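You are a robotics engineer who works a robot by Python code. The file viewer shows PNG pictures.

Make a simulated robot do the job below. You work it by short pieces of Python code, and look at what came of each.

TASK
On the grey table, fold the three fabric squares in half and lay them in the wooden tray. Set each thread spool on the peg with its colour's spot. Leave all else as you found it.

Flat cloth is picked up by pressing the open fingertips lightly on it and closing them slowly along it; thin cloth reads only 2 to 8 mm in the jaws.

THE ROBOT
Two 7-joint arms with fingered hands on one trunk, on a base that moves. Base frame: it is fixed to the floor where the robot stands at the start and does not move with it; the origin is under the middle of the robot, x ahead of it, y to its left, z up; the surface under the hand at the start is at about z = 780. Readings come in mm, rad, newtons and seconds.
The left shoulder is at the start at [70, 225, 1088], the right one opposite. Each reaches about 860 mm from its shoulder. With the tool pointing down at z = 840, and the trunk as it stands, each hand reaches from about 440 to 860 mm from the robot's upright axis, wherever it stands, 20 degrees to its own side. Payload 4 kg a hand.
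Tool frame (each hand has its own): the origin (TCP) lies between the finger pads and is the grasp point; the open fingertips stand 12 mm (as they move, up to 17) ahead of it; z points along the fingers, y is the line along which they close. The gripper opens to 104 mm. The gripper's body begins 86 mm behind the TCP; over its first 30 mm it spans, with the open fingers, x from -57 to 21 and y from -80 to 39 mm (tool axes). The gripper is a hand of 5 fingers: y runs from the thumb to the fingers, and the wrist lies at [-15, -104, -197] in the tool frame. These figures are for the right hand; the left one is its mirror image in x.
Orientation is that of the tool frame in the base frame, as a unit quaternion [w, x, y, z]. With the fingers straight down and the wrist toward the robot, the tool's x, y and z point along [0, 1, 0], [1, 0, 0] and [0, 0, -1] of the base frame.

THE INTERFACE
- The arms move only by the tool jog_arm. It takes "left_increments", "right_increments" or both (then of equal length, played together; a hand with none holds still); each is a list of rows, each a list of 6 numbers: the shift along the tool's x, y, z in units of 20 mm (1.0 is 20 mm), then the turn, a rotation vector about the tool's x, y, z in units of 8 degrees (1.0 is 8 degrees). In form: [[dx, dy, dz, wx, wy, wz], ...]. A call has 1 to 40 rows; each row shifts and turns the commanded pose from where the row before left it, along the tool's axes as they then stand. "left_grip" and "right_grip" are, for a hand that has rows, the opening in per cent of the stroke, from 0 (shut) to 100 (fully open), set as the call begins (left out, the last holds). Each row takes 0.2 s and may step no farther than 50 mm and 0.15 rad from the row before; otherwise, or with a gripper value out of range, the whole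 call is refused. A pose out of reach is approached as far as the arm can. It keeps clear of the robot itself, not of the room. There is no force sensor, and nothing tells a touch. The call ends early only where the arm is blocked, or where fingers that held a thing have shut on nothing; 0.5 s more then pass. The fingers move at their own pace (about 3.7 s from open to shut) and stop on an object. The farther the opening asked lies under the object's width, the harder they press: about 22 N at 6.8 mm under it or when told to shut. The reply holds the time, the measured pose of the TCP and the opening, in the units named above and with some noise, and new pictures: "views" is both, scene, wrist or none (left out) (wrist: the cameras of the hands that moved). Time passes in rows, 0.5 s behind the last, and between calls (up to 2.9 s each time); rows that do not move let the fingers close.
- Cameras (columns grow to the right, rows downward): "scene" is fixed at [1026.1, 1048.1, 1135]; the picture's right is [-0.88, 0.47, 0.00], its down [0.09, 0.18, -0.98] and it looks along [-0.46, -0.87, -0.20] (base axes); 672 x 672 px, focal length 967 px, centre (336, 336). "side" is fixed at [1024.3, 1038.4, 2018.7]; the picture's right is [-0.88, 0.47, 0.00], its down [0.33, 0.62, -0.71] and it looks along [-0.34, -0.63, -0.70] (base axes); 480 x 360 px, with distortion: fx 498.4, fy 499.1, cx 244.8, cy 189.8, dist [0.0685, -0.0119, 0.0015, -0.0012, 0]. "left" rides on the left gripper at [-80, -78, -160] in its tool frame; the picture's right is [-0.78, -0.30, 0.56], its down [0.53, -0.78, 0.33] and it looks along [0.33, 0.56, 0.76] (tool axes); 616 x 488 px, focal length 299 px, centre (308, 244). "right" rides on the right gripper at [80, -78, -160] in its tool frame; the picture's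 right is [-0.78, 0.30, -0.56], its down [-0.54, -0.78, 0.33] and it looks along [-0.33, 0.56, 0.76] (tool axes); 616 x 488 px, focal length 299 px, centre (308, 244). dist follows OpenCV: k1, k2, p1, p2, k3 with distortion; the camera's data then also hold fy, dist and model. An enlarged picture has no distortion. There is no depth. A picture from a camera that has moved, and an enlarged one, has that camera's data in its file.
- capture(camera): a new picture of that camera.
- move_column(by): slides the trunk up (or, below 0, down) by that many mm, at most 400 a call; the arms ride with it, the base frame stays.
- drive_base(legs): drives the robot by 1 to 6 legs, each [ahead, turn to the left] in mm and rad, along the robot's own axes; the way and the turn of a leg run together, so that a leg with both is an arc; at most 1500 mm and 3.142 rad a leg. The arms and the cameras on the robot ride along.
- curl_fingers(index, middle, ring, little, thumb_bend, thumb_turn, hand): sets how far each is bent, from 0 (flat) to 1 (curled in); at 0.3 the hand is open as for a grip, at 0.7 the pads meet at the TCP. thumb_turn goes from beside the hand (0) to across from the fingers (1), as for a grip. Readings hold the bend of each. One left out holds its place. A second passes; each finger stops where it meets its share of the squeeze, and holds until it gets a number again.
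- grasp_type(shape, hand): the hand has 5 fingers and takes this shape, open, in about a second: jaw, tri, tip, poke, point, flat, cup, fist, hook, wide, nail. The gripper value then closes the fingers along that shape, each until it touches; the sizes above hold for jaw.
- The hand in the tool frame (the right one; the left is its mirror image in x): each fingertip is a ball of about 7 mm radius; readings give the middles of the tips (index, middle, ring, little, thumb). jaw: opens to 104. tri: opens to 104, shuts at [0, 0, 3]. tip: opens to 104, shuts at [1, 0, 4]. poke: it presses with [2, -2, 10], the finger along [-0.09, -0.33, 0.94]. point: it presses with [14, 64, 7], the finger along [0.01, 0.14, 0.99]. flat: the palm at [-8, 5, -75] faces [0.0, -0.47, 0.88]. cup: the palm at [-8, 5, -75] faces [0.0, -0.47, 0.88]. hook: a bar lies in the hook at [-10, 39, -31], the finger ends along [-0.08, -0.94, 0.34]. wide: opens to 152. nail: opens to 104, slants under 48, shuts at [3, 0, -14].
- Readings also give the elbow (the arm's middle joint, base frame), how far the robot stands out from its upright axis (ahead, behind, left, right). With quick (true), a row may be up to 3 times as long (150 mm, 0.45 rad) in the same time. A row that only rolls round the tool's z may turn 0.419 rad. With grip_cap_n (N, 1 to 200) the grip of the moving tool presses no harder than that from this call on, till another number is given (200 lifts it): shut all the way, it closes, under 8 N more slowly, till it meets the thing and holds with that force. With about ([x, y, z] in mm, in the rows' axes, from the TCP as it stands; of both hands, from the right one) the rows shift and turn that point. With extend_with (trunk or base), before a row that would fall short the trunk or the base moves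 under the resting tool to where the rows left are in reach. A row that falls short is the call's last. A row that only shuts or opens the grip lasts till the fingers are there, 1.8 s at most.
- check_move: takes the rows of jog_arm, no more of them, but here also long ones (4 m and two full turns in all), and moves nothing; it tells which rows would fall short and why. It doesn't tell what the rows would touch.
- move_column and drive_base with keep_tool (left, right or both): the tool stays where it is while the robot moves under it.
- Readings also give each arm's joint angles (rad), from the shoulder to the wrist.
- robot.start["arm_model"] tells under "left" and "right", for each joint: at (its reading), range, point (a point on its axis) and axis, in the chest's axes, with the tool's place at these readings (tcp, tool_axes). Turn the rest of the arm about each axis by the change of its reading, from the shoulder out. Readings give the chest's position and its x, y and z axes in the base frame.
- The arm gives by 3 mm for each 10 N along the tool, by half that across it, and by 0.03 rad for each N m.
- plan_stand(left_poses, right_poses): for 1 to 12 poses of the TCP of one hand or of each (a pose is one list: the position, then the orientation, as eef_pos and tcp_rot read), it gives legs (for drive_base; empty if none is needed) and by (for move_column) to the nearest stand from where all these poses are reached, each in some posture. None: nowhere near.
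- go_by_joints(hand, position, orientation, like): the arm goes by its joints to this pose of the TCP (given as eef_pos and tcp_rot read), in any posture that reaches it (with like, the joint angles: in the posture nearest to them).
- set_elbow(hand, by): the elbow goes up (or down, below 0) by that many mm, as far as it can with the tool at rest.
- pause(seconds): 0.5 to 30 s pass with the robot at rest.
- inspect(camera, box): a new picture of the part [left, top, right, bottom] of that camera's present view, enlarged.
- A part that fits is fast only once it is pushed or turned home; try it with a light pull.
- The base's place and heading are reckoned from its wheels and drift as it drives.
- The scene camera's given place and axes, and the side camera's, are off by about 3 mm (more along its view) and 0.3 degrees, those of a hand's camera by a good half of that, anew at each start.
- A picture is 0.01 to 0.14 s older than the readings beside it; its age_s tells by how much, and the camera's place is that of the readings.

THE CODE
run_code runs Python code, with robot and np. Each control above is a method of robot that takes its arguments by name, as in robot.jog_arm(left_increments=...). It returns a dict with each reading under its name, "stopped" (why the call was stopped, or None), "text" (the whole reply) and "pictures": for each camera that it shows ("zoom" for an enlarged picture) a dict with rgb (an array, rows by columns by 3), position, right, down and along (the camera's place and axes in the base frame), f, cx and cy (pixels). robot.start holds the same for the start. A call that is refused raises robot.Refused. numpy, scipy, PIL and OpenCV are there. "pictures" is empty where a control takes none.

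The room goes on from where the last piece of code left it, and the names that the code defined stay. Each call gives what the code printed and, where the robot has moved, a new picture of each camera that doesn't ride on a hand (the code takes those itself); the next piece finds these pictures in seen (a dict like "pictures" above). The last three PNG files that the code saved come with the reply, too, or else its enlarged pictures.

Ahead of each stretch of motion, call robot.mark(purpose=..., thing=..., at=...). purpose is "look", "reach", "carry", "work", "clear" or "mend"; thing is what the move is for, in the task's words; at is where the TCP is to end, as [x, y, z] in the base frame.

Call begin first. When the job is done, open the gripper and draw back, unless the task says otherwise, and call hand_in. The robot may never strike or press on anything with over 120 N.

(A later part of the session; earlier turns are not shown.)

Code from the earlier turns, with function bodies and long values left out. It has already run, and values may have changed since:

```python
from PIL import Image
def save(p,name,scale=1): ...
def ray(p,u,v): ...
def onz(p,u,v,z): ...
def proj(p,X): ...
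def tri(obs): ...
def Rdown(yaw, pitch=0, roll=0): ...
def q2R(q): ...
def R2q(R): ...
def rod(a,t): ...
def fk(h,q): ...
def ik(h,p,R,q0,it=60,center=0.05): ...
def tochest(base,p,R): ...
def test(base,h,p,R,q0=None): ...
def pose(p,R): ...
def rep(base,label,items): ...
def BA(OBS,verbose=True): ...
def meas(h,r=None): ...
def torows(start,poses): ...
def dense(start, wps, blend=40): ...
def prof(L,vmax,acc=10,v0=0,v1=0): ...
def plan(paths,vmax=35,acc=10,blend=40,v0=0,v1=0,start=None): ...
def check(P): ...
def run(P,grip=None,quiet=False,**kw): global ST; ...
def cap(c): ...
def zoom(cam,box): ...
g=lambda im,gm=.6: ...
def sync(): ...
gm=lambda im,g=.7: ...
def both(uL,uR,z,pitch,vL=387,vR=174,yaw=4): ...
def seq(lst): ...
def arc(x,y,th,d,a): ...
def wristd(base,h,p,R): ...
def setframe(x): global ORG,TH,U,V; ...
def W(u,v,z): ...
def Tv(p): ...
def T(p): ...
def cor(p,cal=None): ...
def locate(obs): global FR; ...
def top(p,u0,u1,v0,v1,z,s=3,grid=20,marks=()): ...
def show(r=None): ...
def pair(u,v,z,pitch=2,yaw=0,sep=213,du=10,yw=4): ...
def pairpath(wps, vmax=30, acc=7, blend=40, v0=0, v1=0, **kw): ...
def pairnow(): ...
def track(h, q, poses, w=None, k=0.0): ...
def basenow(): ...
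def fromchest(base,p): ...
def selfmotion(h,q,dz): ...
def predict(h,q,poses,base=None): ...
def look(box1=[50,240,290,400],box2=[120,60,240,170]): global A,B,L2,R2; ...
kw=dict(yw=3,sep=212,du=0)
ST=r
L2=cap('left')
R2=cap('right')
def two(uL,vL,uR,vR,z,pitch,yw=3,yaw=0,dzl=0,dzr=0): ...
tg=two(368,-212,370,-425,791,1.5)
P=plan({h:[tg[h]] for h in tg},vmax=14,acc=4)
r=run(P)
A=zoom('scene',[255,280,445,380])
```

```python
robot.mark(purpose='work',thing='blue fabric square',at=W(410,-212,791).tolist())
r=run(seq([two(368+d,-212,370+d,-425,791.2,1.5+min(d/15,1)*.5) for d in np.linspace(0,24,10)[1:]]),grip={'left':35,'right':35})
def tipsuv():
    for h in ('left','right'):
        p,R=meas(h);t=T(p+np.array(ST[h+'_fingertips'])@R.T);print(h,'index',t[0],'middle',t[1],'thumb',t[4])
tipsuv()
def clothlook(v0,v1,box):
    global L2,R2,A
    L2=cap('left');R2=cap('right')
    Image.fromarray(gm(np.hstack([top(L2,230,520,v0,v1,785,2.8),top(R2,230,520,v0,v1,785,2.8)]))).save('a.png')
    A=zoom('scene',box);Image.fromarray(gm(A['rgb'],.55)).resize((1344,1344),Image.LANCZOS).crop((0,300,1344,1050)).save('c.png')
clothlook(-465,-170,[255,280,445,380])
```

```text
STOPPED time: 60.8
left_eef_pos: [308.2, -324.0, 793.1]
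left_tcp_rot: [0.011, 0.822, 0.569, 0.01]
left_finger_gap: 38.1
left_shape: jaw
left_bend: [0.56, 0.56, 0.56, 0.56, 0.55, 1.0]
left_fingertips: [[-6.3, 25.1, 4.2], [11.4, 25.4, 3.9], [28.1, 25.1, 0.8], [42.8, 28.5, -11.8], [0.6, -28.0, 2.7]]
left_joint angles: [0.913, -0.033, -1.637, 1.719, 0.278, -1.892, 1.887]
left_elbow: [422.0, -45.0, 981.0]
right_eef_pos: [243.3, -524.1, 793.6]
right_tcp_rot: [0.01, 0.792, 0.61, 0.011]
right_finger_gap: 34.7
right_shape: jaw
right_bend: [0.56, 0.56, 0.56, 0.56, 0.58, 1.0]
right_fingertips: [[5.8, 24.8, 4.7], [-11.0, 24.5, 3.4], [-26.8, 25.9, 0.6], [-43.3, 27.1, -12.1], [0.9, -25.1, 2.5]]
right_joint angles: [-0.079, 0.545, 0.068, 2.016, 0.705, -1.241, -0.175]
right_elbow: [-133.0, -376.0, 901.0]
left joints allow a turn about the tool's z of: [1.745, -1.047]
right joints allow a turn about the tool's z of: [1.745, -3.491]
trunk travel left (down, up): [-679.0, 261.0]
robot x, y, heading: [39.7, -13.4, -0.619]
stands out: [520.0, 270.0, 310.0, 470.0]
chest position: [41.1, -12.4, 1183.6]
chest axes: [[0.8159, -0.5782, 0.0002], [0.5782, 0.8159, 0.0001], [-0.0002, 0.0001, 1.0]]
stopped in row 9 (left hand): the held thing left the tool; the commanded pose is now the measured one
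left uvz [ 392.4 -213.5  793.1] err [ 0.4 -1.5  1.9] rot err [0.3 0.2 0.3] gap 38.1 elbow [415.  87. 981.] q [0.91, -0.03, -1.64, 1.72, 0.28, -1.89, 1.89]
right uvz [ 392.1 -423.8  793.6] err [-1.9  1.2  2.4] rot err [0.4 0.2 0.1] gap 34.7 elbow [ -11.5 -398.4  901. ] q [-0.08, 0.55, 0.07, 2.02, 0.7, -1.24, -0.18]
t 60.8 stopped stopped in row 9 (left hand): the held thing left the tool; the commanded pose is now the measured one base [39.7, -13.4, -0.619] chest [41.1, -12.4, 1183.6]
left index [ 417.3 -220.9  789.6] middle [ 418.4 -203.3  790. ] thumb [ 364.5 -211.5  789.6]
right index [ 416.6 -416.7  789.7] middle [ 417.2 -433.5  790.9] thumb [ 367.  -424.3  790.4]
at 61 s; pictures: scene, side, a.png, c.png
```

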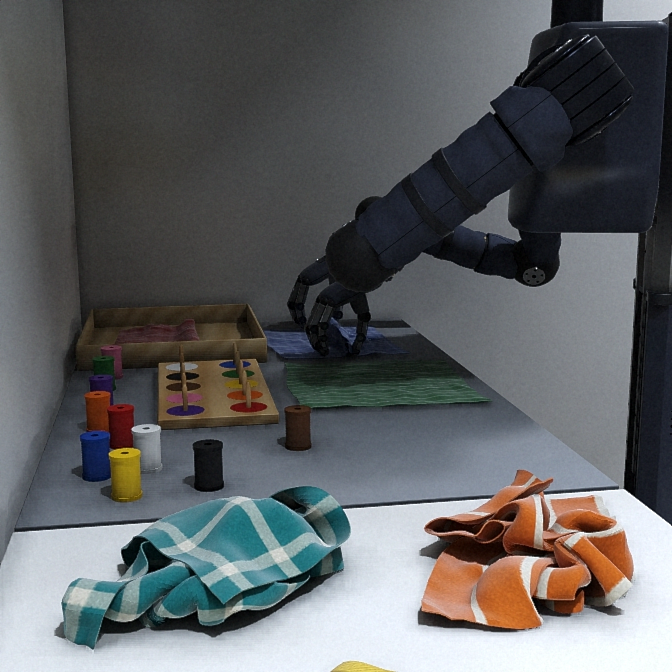

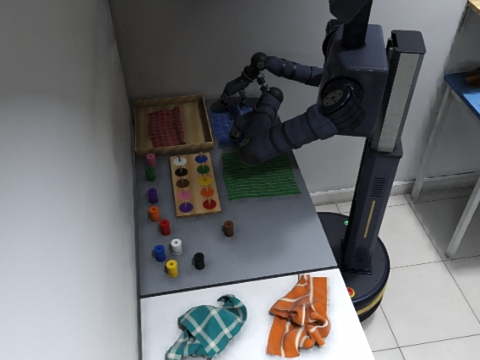

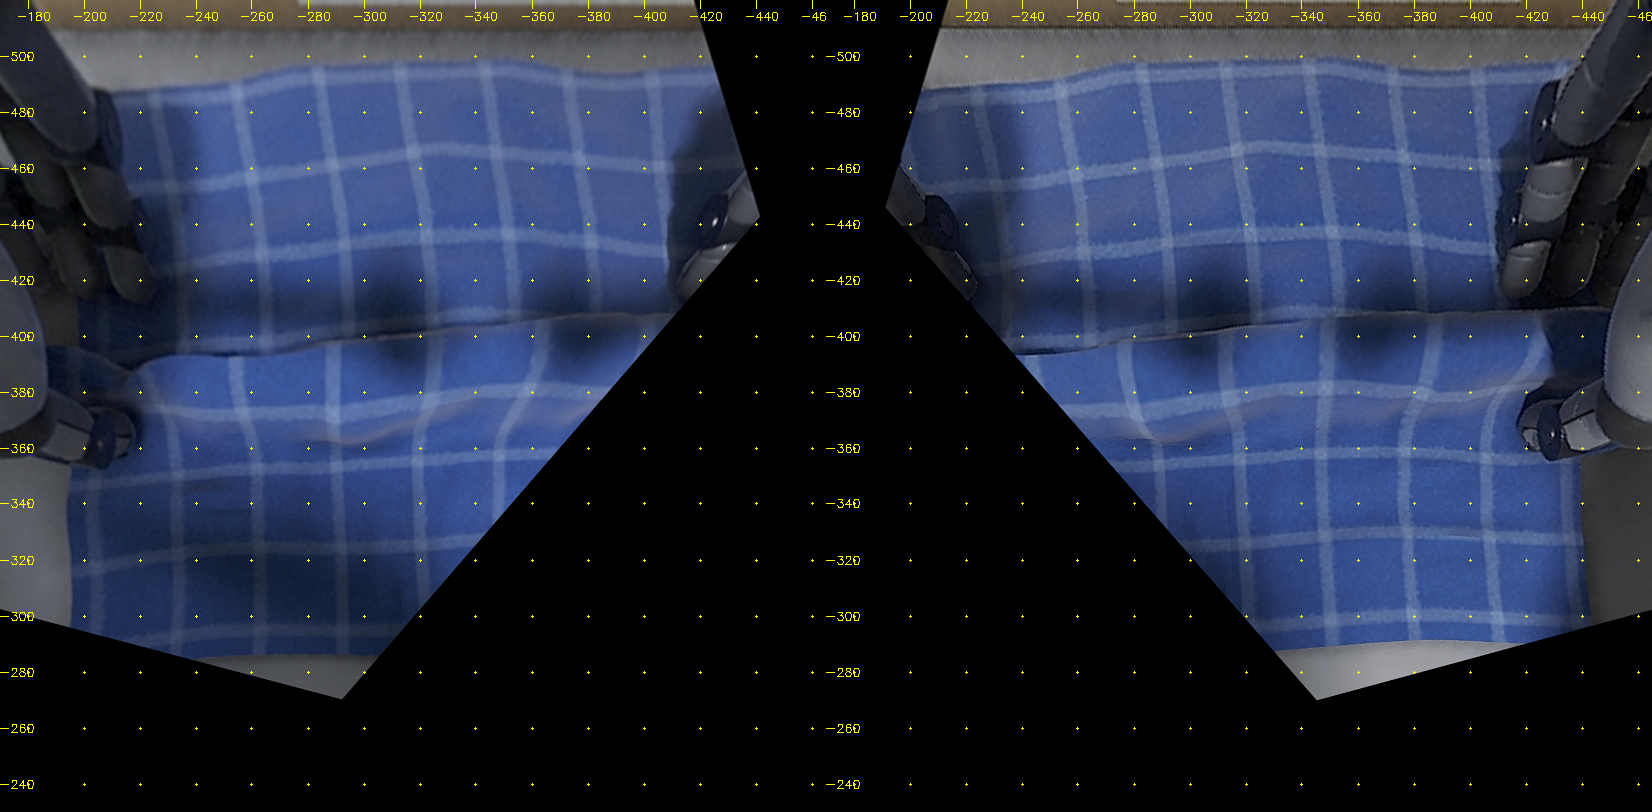

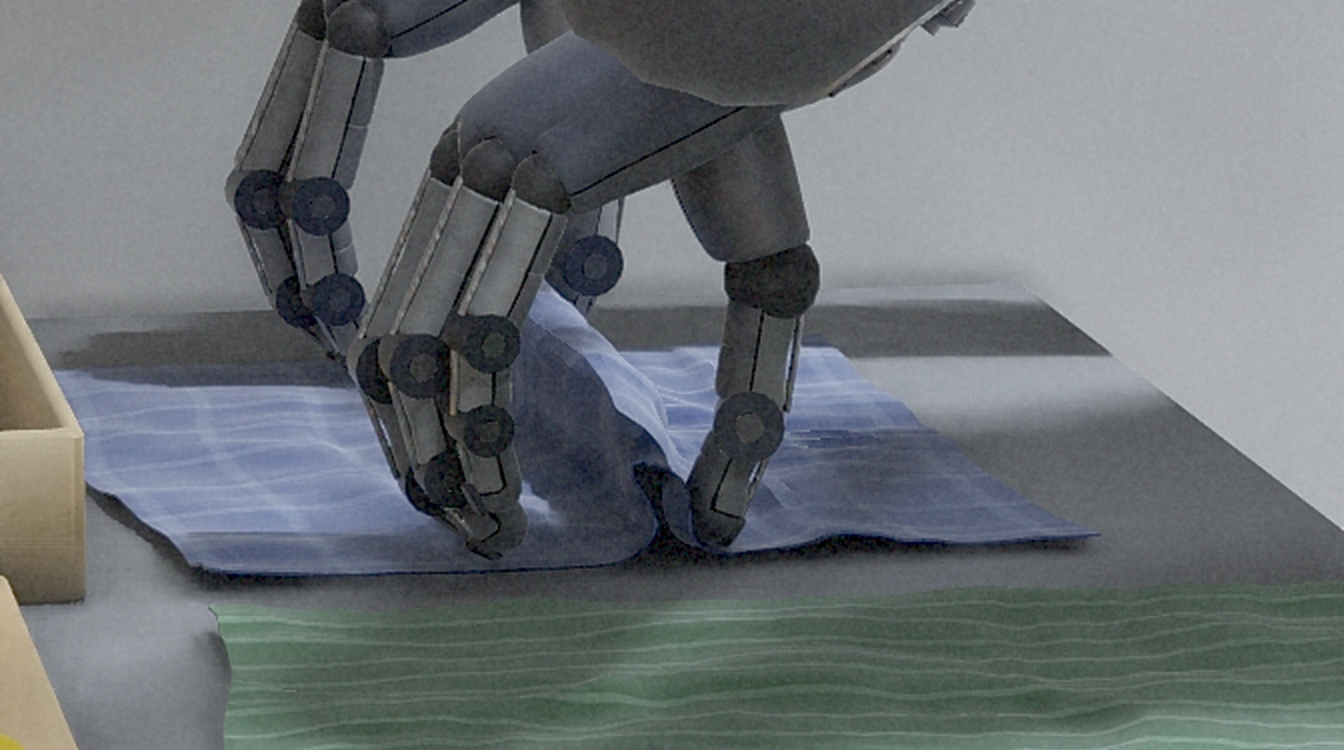

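```python
sync()
n=7
r=run(seq([two(392.4+16*i/n,-212.5,393+29*i/n,-424.5,791.8,2) for i in list(range(1,n+1))+[n]]),grip={'left':0,'right':0})
tipsuv();print(r['left_fingertips'],r['right_fingertips'])
clothlook(-465,-170,[255,280,445,380])
```

```text
left uvz [ 407.  -213.5  793.3] err [-1.4 -1.   1.5] rot err [-0.2  0.1  0.1] gap 0.0 elbow [419.5  92.7 984. ] q [0.92, -0.01, -1.62, 1.71, 0.28, -1.86, 1.87]
right uvz [ 422.2 -424.3  792.5] err [0.2 0.2 0.7] rot err [ 0.1 -0.4  0.1] gap 0.0 elbow [  17.2 -399.7  898. ] q [0.02, 0.52, 0.01, 1.93, 0.68, -1.23, -0.18]
t 63.6 stopped None base [39.7, -13.4, -0.619] chest [40.5, -11.6, 1183.8]
left index [ 407.9 -220.4  789.5] middle [ 407.8 -202.9  789.9] thumb [ 394.6 -211.6  789. ]
right index [ 422.6 -418.6  789.3] middle [ 421.  -432.2  788.5] thumb [ 410.1 -424.   789.8]
[[-6.9, 1.1, 3.9], [10.6, 0.2, 3.4], [27.9, 0.5, -0.7], [43.7, 1.9, -13.1], [1.3, -12.6, 3.9]] [[5.7, 0.6, 3.2], [-7.8, -1.8, 3.9], [-28.5, 0.3, -0.2], [-42.7, 2.4, -12.0], [0.9, -12.1, 2.2]]
at 64 s; pictures: scene, side, a.png, c.png
```

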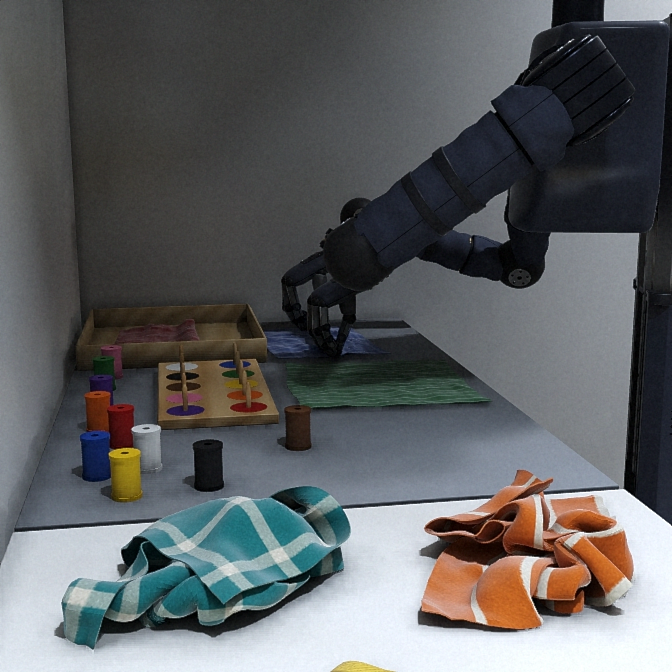

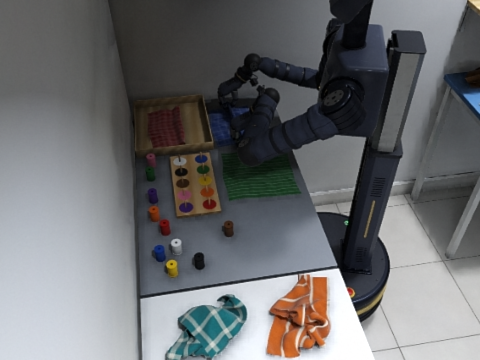

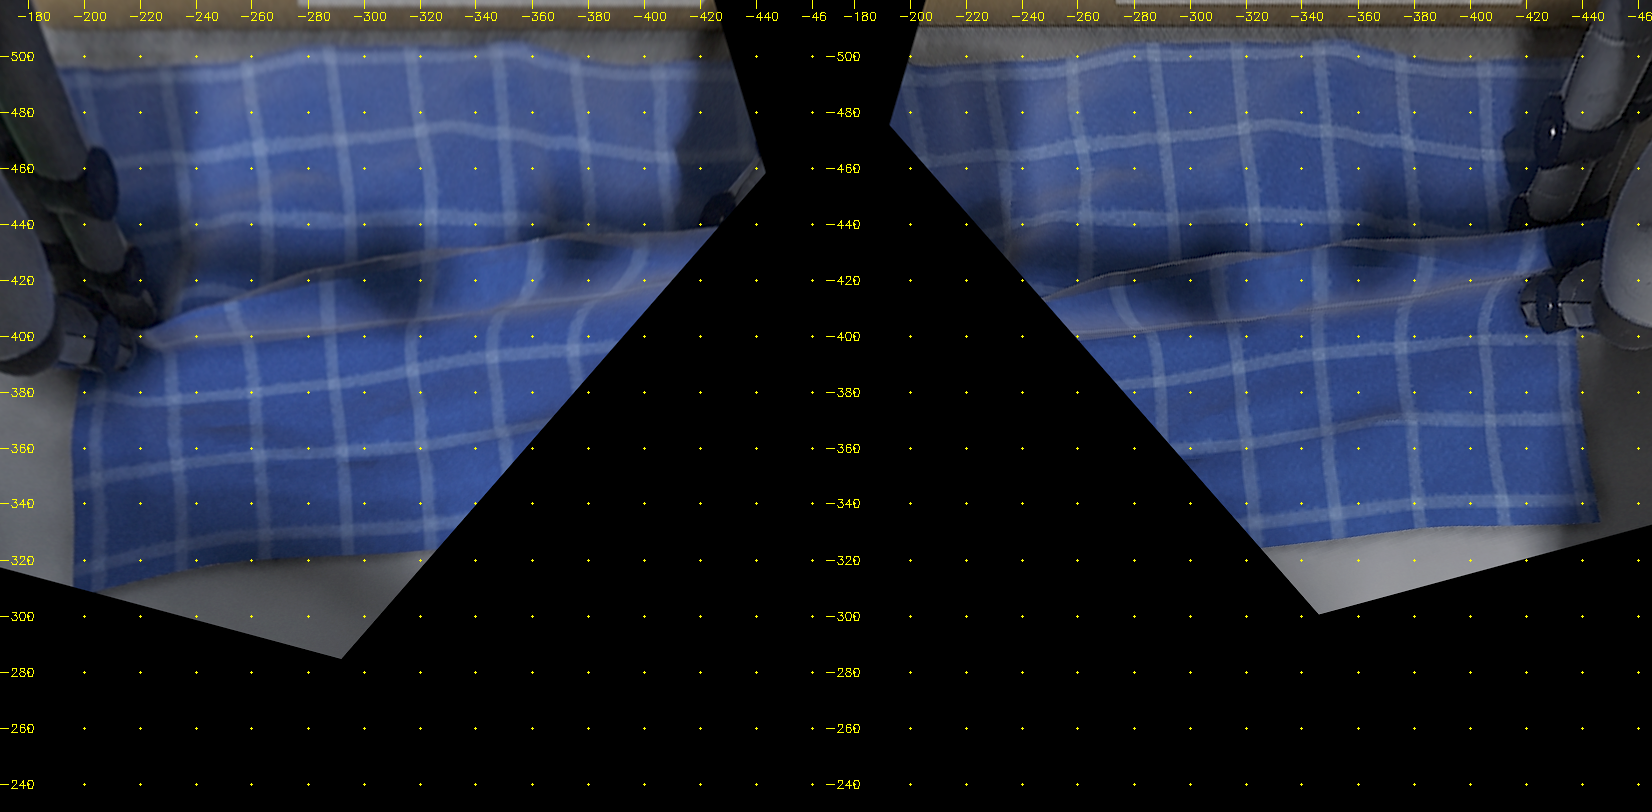

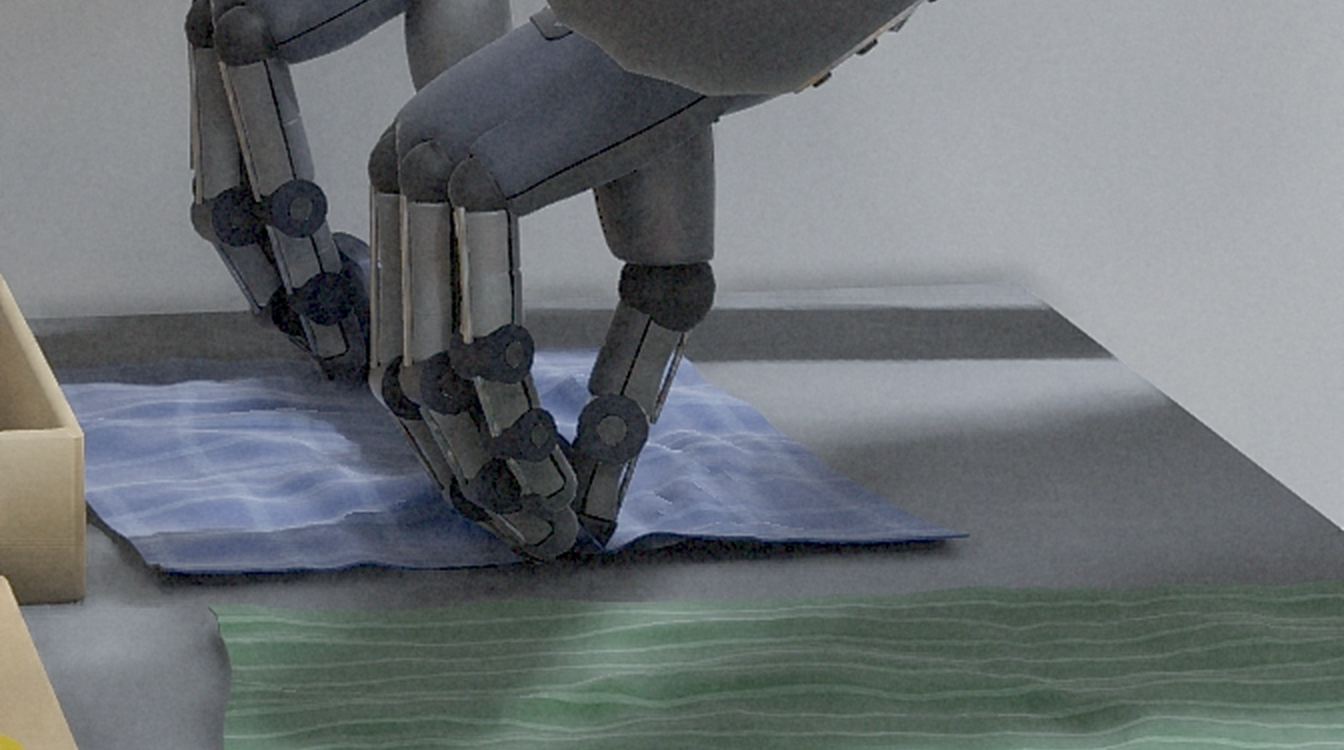

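```python
robot.mark(purpose='work',thing='blue fabric square',at=W(440,-212,935).tolist())
t1=two(412,-212.5,417,-424.5,850,4);t2=two(445,-216,445,-428,935,12)
P=plan({h:[t1[h],t2[h]] for h in t1},vmax=20,acc=4)
print(predict('right',ST['right_joint angles'],P['right'])[1])
r=run(P)
look(box1=[200,200,420,380],box2=[160,50,300,170])
```

```text
el v min -433 z min 898 (over table 0) margin 0.38 j4 err 0 end [  57. -433.  918.]
left uvz [ 445.1 -216.3  934.1] err [ 0.1 -0.3 -0.9] rot err [0.2 0.1 0.1] gap 0.0 elbow [ 472.    66.5 1106. ] q [1.34, -0.04, -1.64, 1.85, 0.56, -2.01, 1.97]
right uvz [ 444.6 -428.9  934.5] err [-0.4 -0.9 -0.5] rot err [ 0.  -0.  -0.1] gap 0.0 elbow [  54.2 -432.9  920. ] q [0.19, 0.59, 0.11, 2.12, 0.8, -1.41, -0.06]
t 67.3 stopped None base [39.7, -13.4, -0.619] chest [41.3, -12.7, 1184.1]
at 68 s; pictures: scene, side, a.png, b.png, c.png
```

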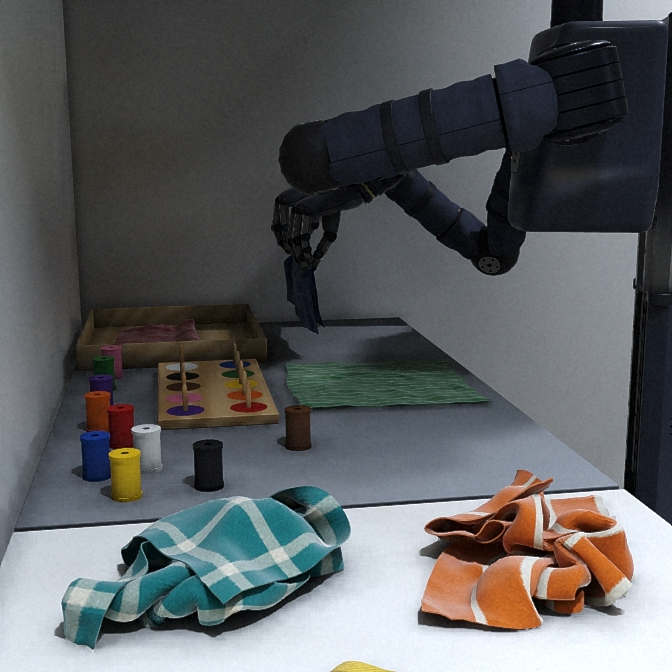

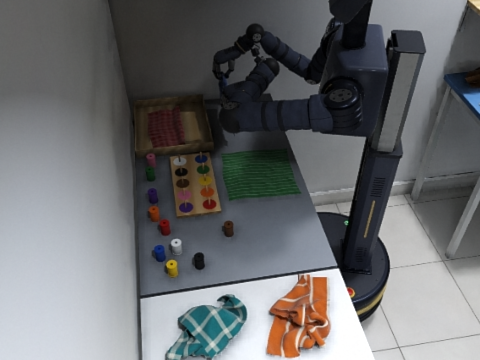

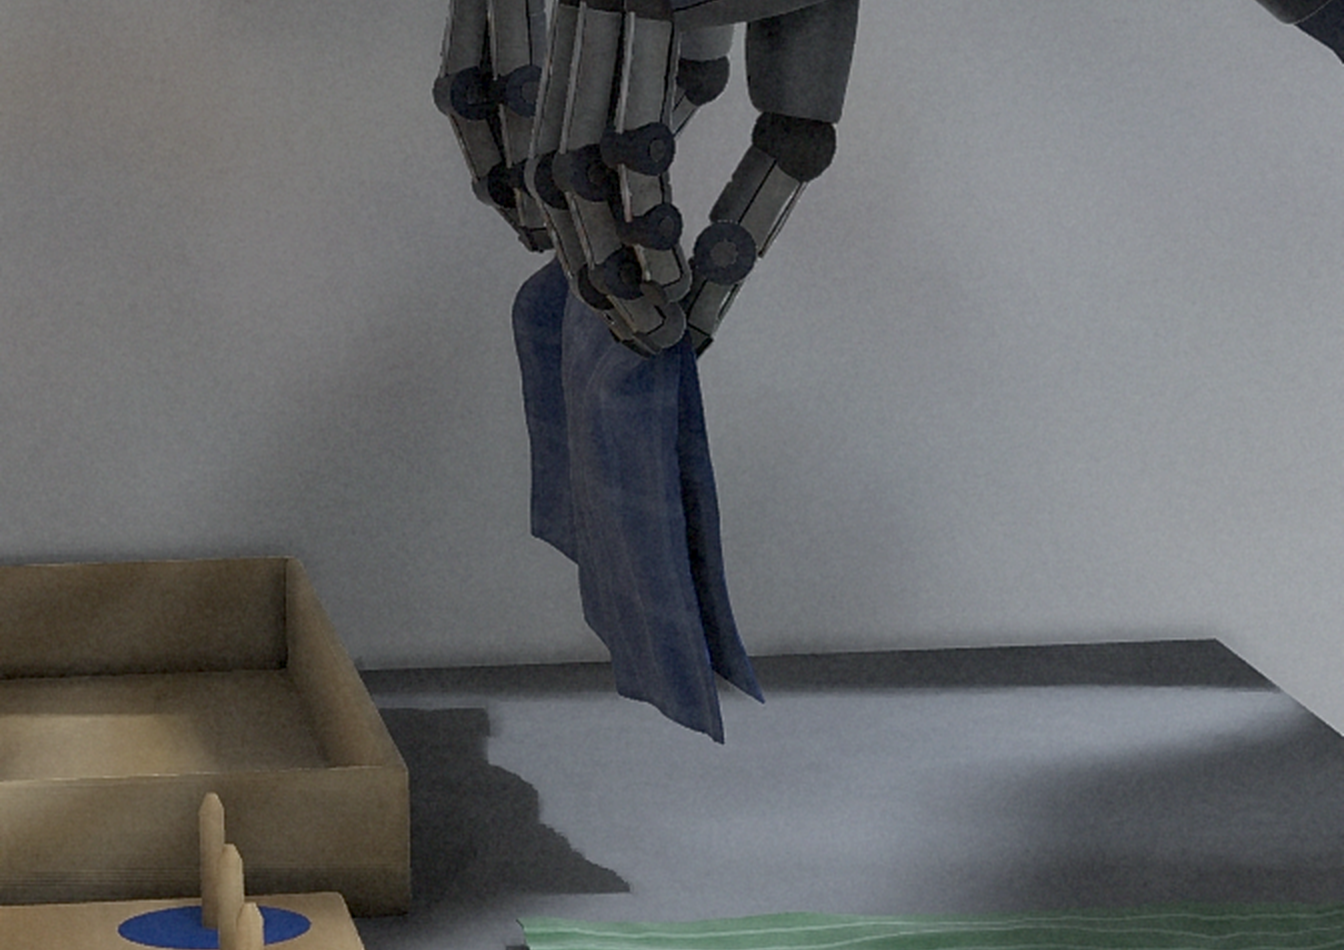

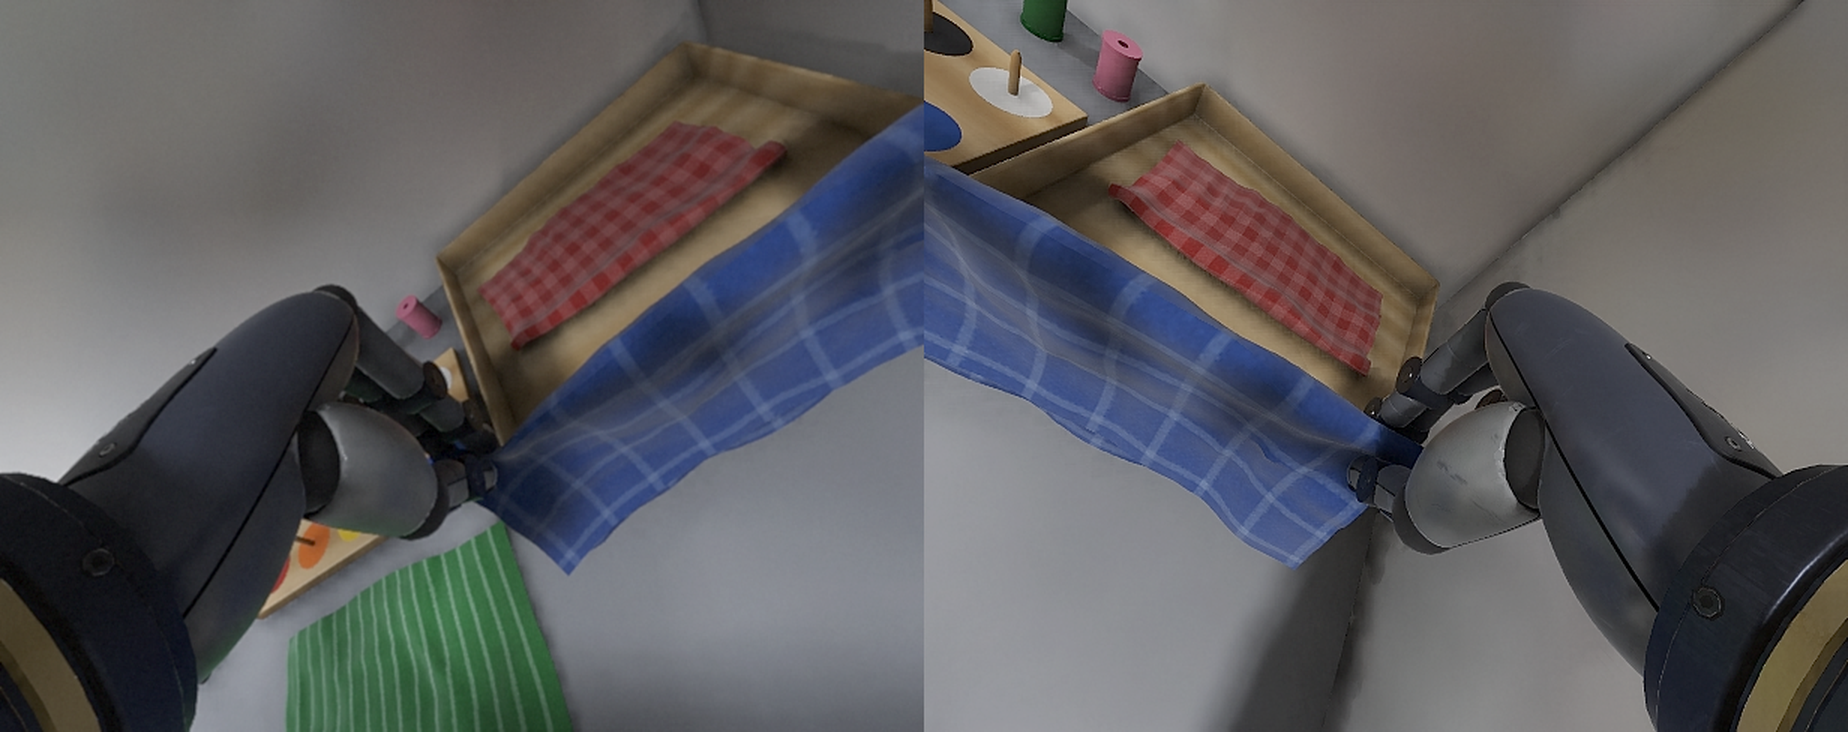

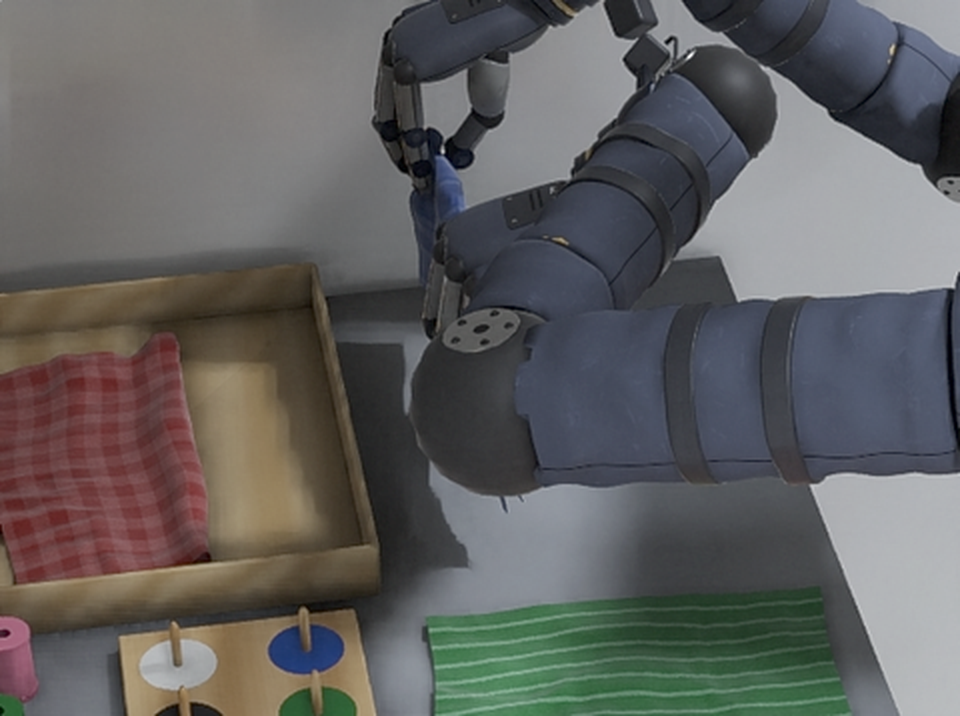

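```python
robot.mark(purpose='carry',thing='blue fabric square',at=W(638,-238,833).tolist())
kw=dict(yw=3,sep=212,du=0)
P=pairpath([pairnow(),(480,-328,952,16,0),(690,-344,950,24,0),(731,-344,920,25,0)],blend=35,vmax=26,acc=6,**kw)
print(predict('right',ST['right_joint angles'],P['right'])[1])
r=run(P)
look()
```

```text
el v min -434 z min 919 (over table 937) margin 0.39 j4 err 0 end [ 263. -387.  989.]
left uvz [ 731.  -238.5  919.6] err [ 0.  -0.5 -0.4] rot err [0.1 0.1 0.2] gap 0.0 elbow [ 481.6   79.1 1126. ] q [1.41, 0.0, -1.74, 1.07, 0.39, -1.27, 1.68]
right uvz [ 730.7 -450.8  920.3] err [-0.3 -0.8  0.3] rot err [-0.2  0.1  0.1] gap 0.0 elbow [ 264.7 -385.   989. ] q [0.87, 0.25, -0.19, 1.01, 0.71, -0.83, -0.44]
t 71.2 stopped None base [39.7, -13.4, -0.619] chest [41.4, -12.7, 1182.1]
at 71 s; pictures: scene, side, a.png, b.png, c.png
```

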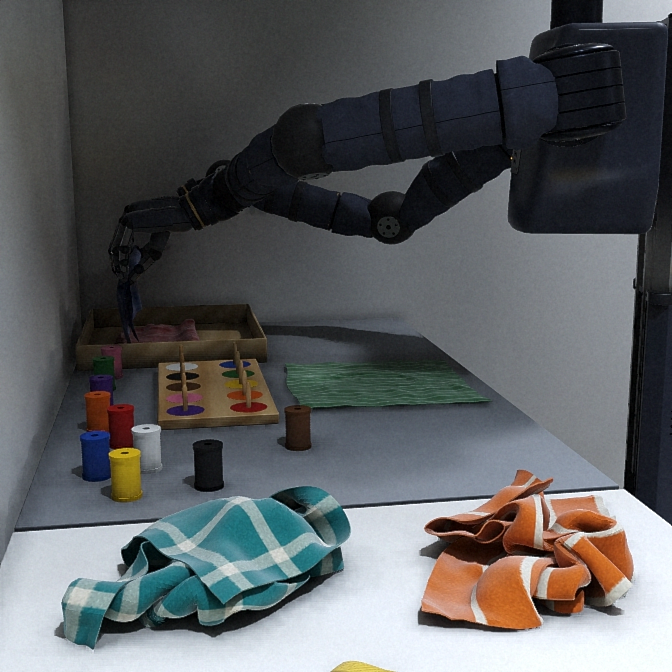

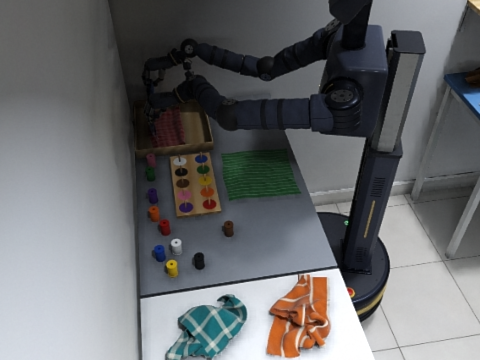

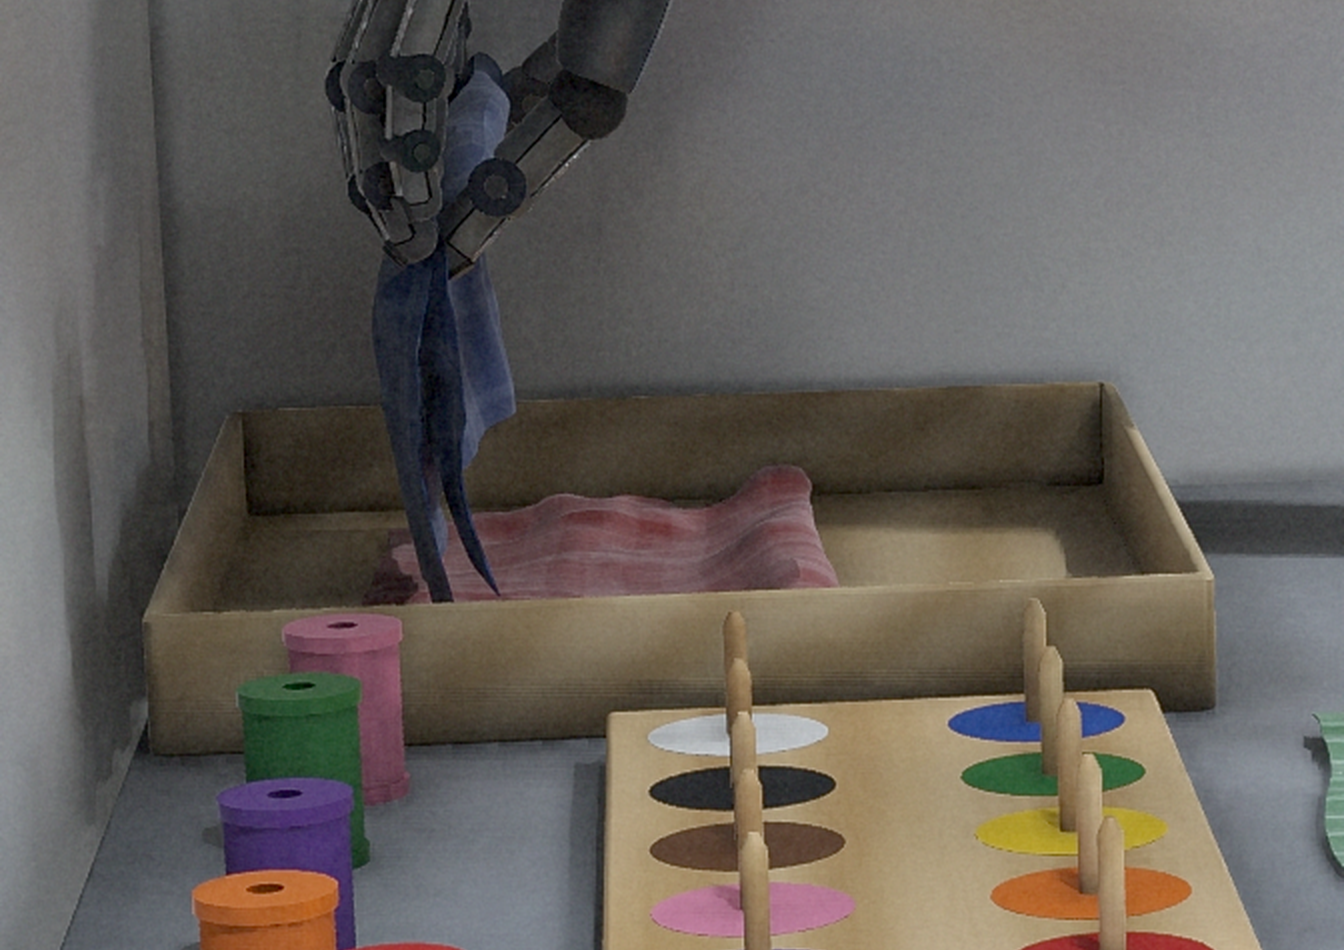

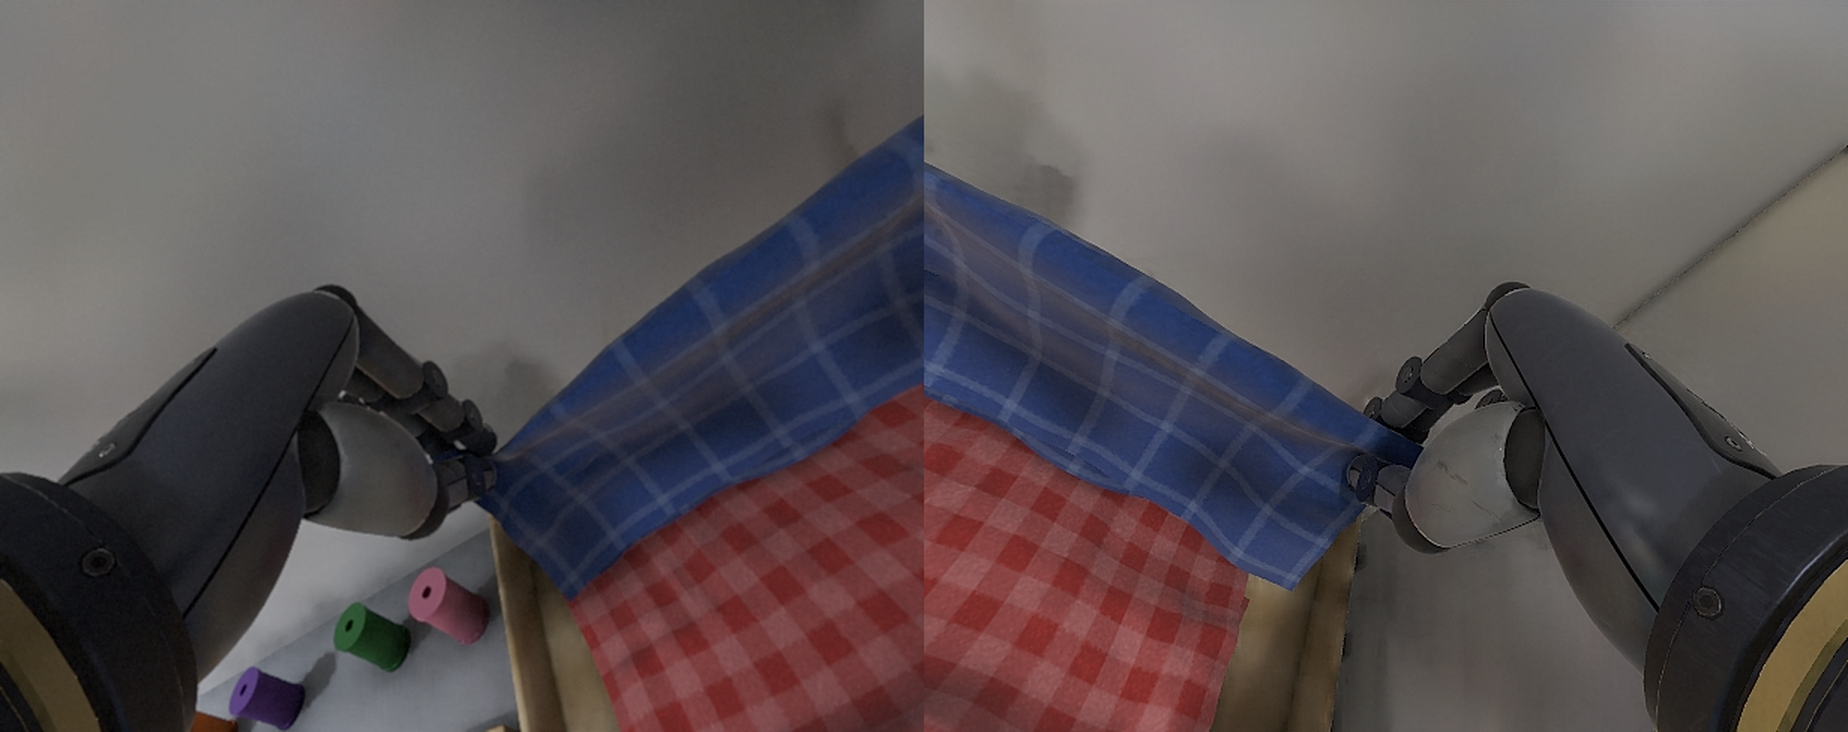

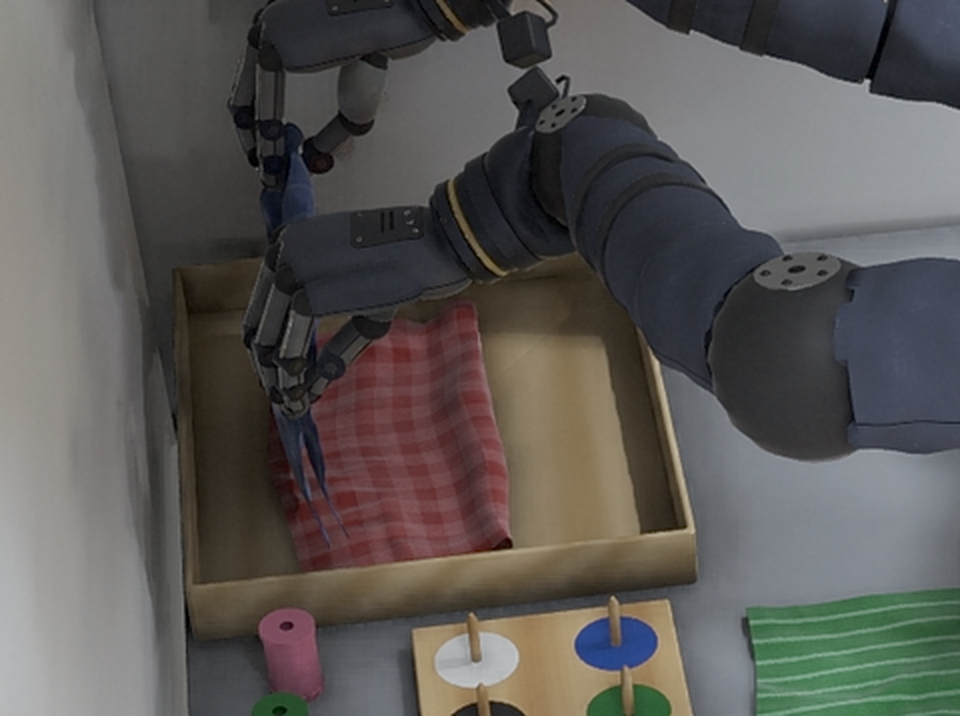

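```python
wl=[(733,901,26),(690,886,29),(655,862,32),(622,834,35)];wr=[(733,890,26),(695,875,29),(662,855,32),(634,832,35)]
P=plan({'left':[(W(u,-238.5,z),Rdown(-3,p)) for u,z,p in wl],'right':[(W(u,-449.5,z),Rdown(3,p)) for u,z,p in wr]},blend=14,vmax=14,acc=4)
print(predict('right',ST['right_joint angles'],P['right'])[1])
r=run(P)
look()
```

```text
el v min -386 z min 902 (over table 909) margin 0.64 j2 err 0 end [ 142. -381.  902.]
left uvz [ 622.3 -238.3  832.9] err [ 0.3  0.2 -1.1] rot err [-0.2  0.1  0.1] gap 0.0 elbow [ 450.3   78.4 1039. ] q [1.13, -0.03, -1.8, 1.27, -0.05, -1.56, 1.91]
right uvz [ 634.5 -450.1  831.7] err [ 0.5 -0.6 -0.3] rot err [-0.1 -0.2 -0.1] gap 0.0 elbow [ 142.  -379.4  905. ] q [0.4, 0.34, -0.1, 1.34, 0.99, -0.57, -0.66]
t 74.9 stopped None base [39.7, -13.4, -0.619] chest [41.4, -12.7, 1184.5]
at 75 s; pictures: scene, side, a.png, b.png, c.png
```

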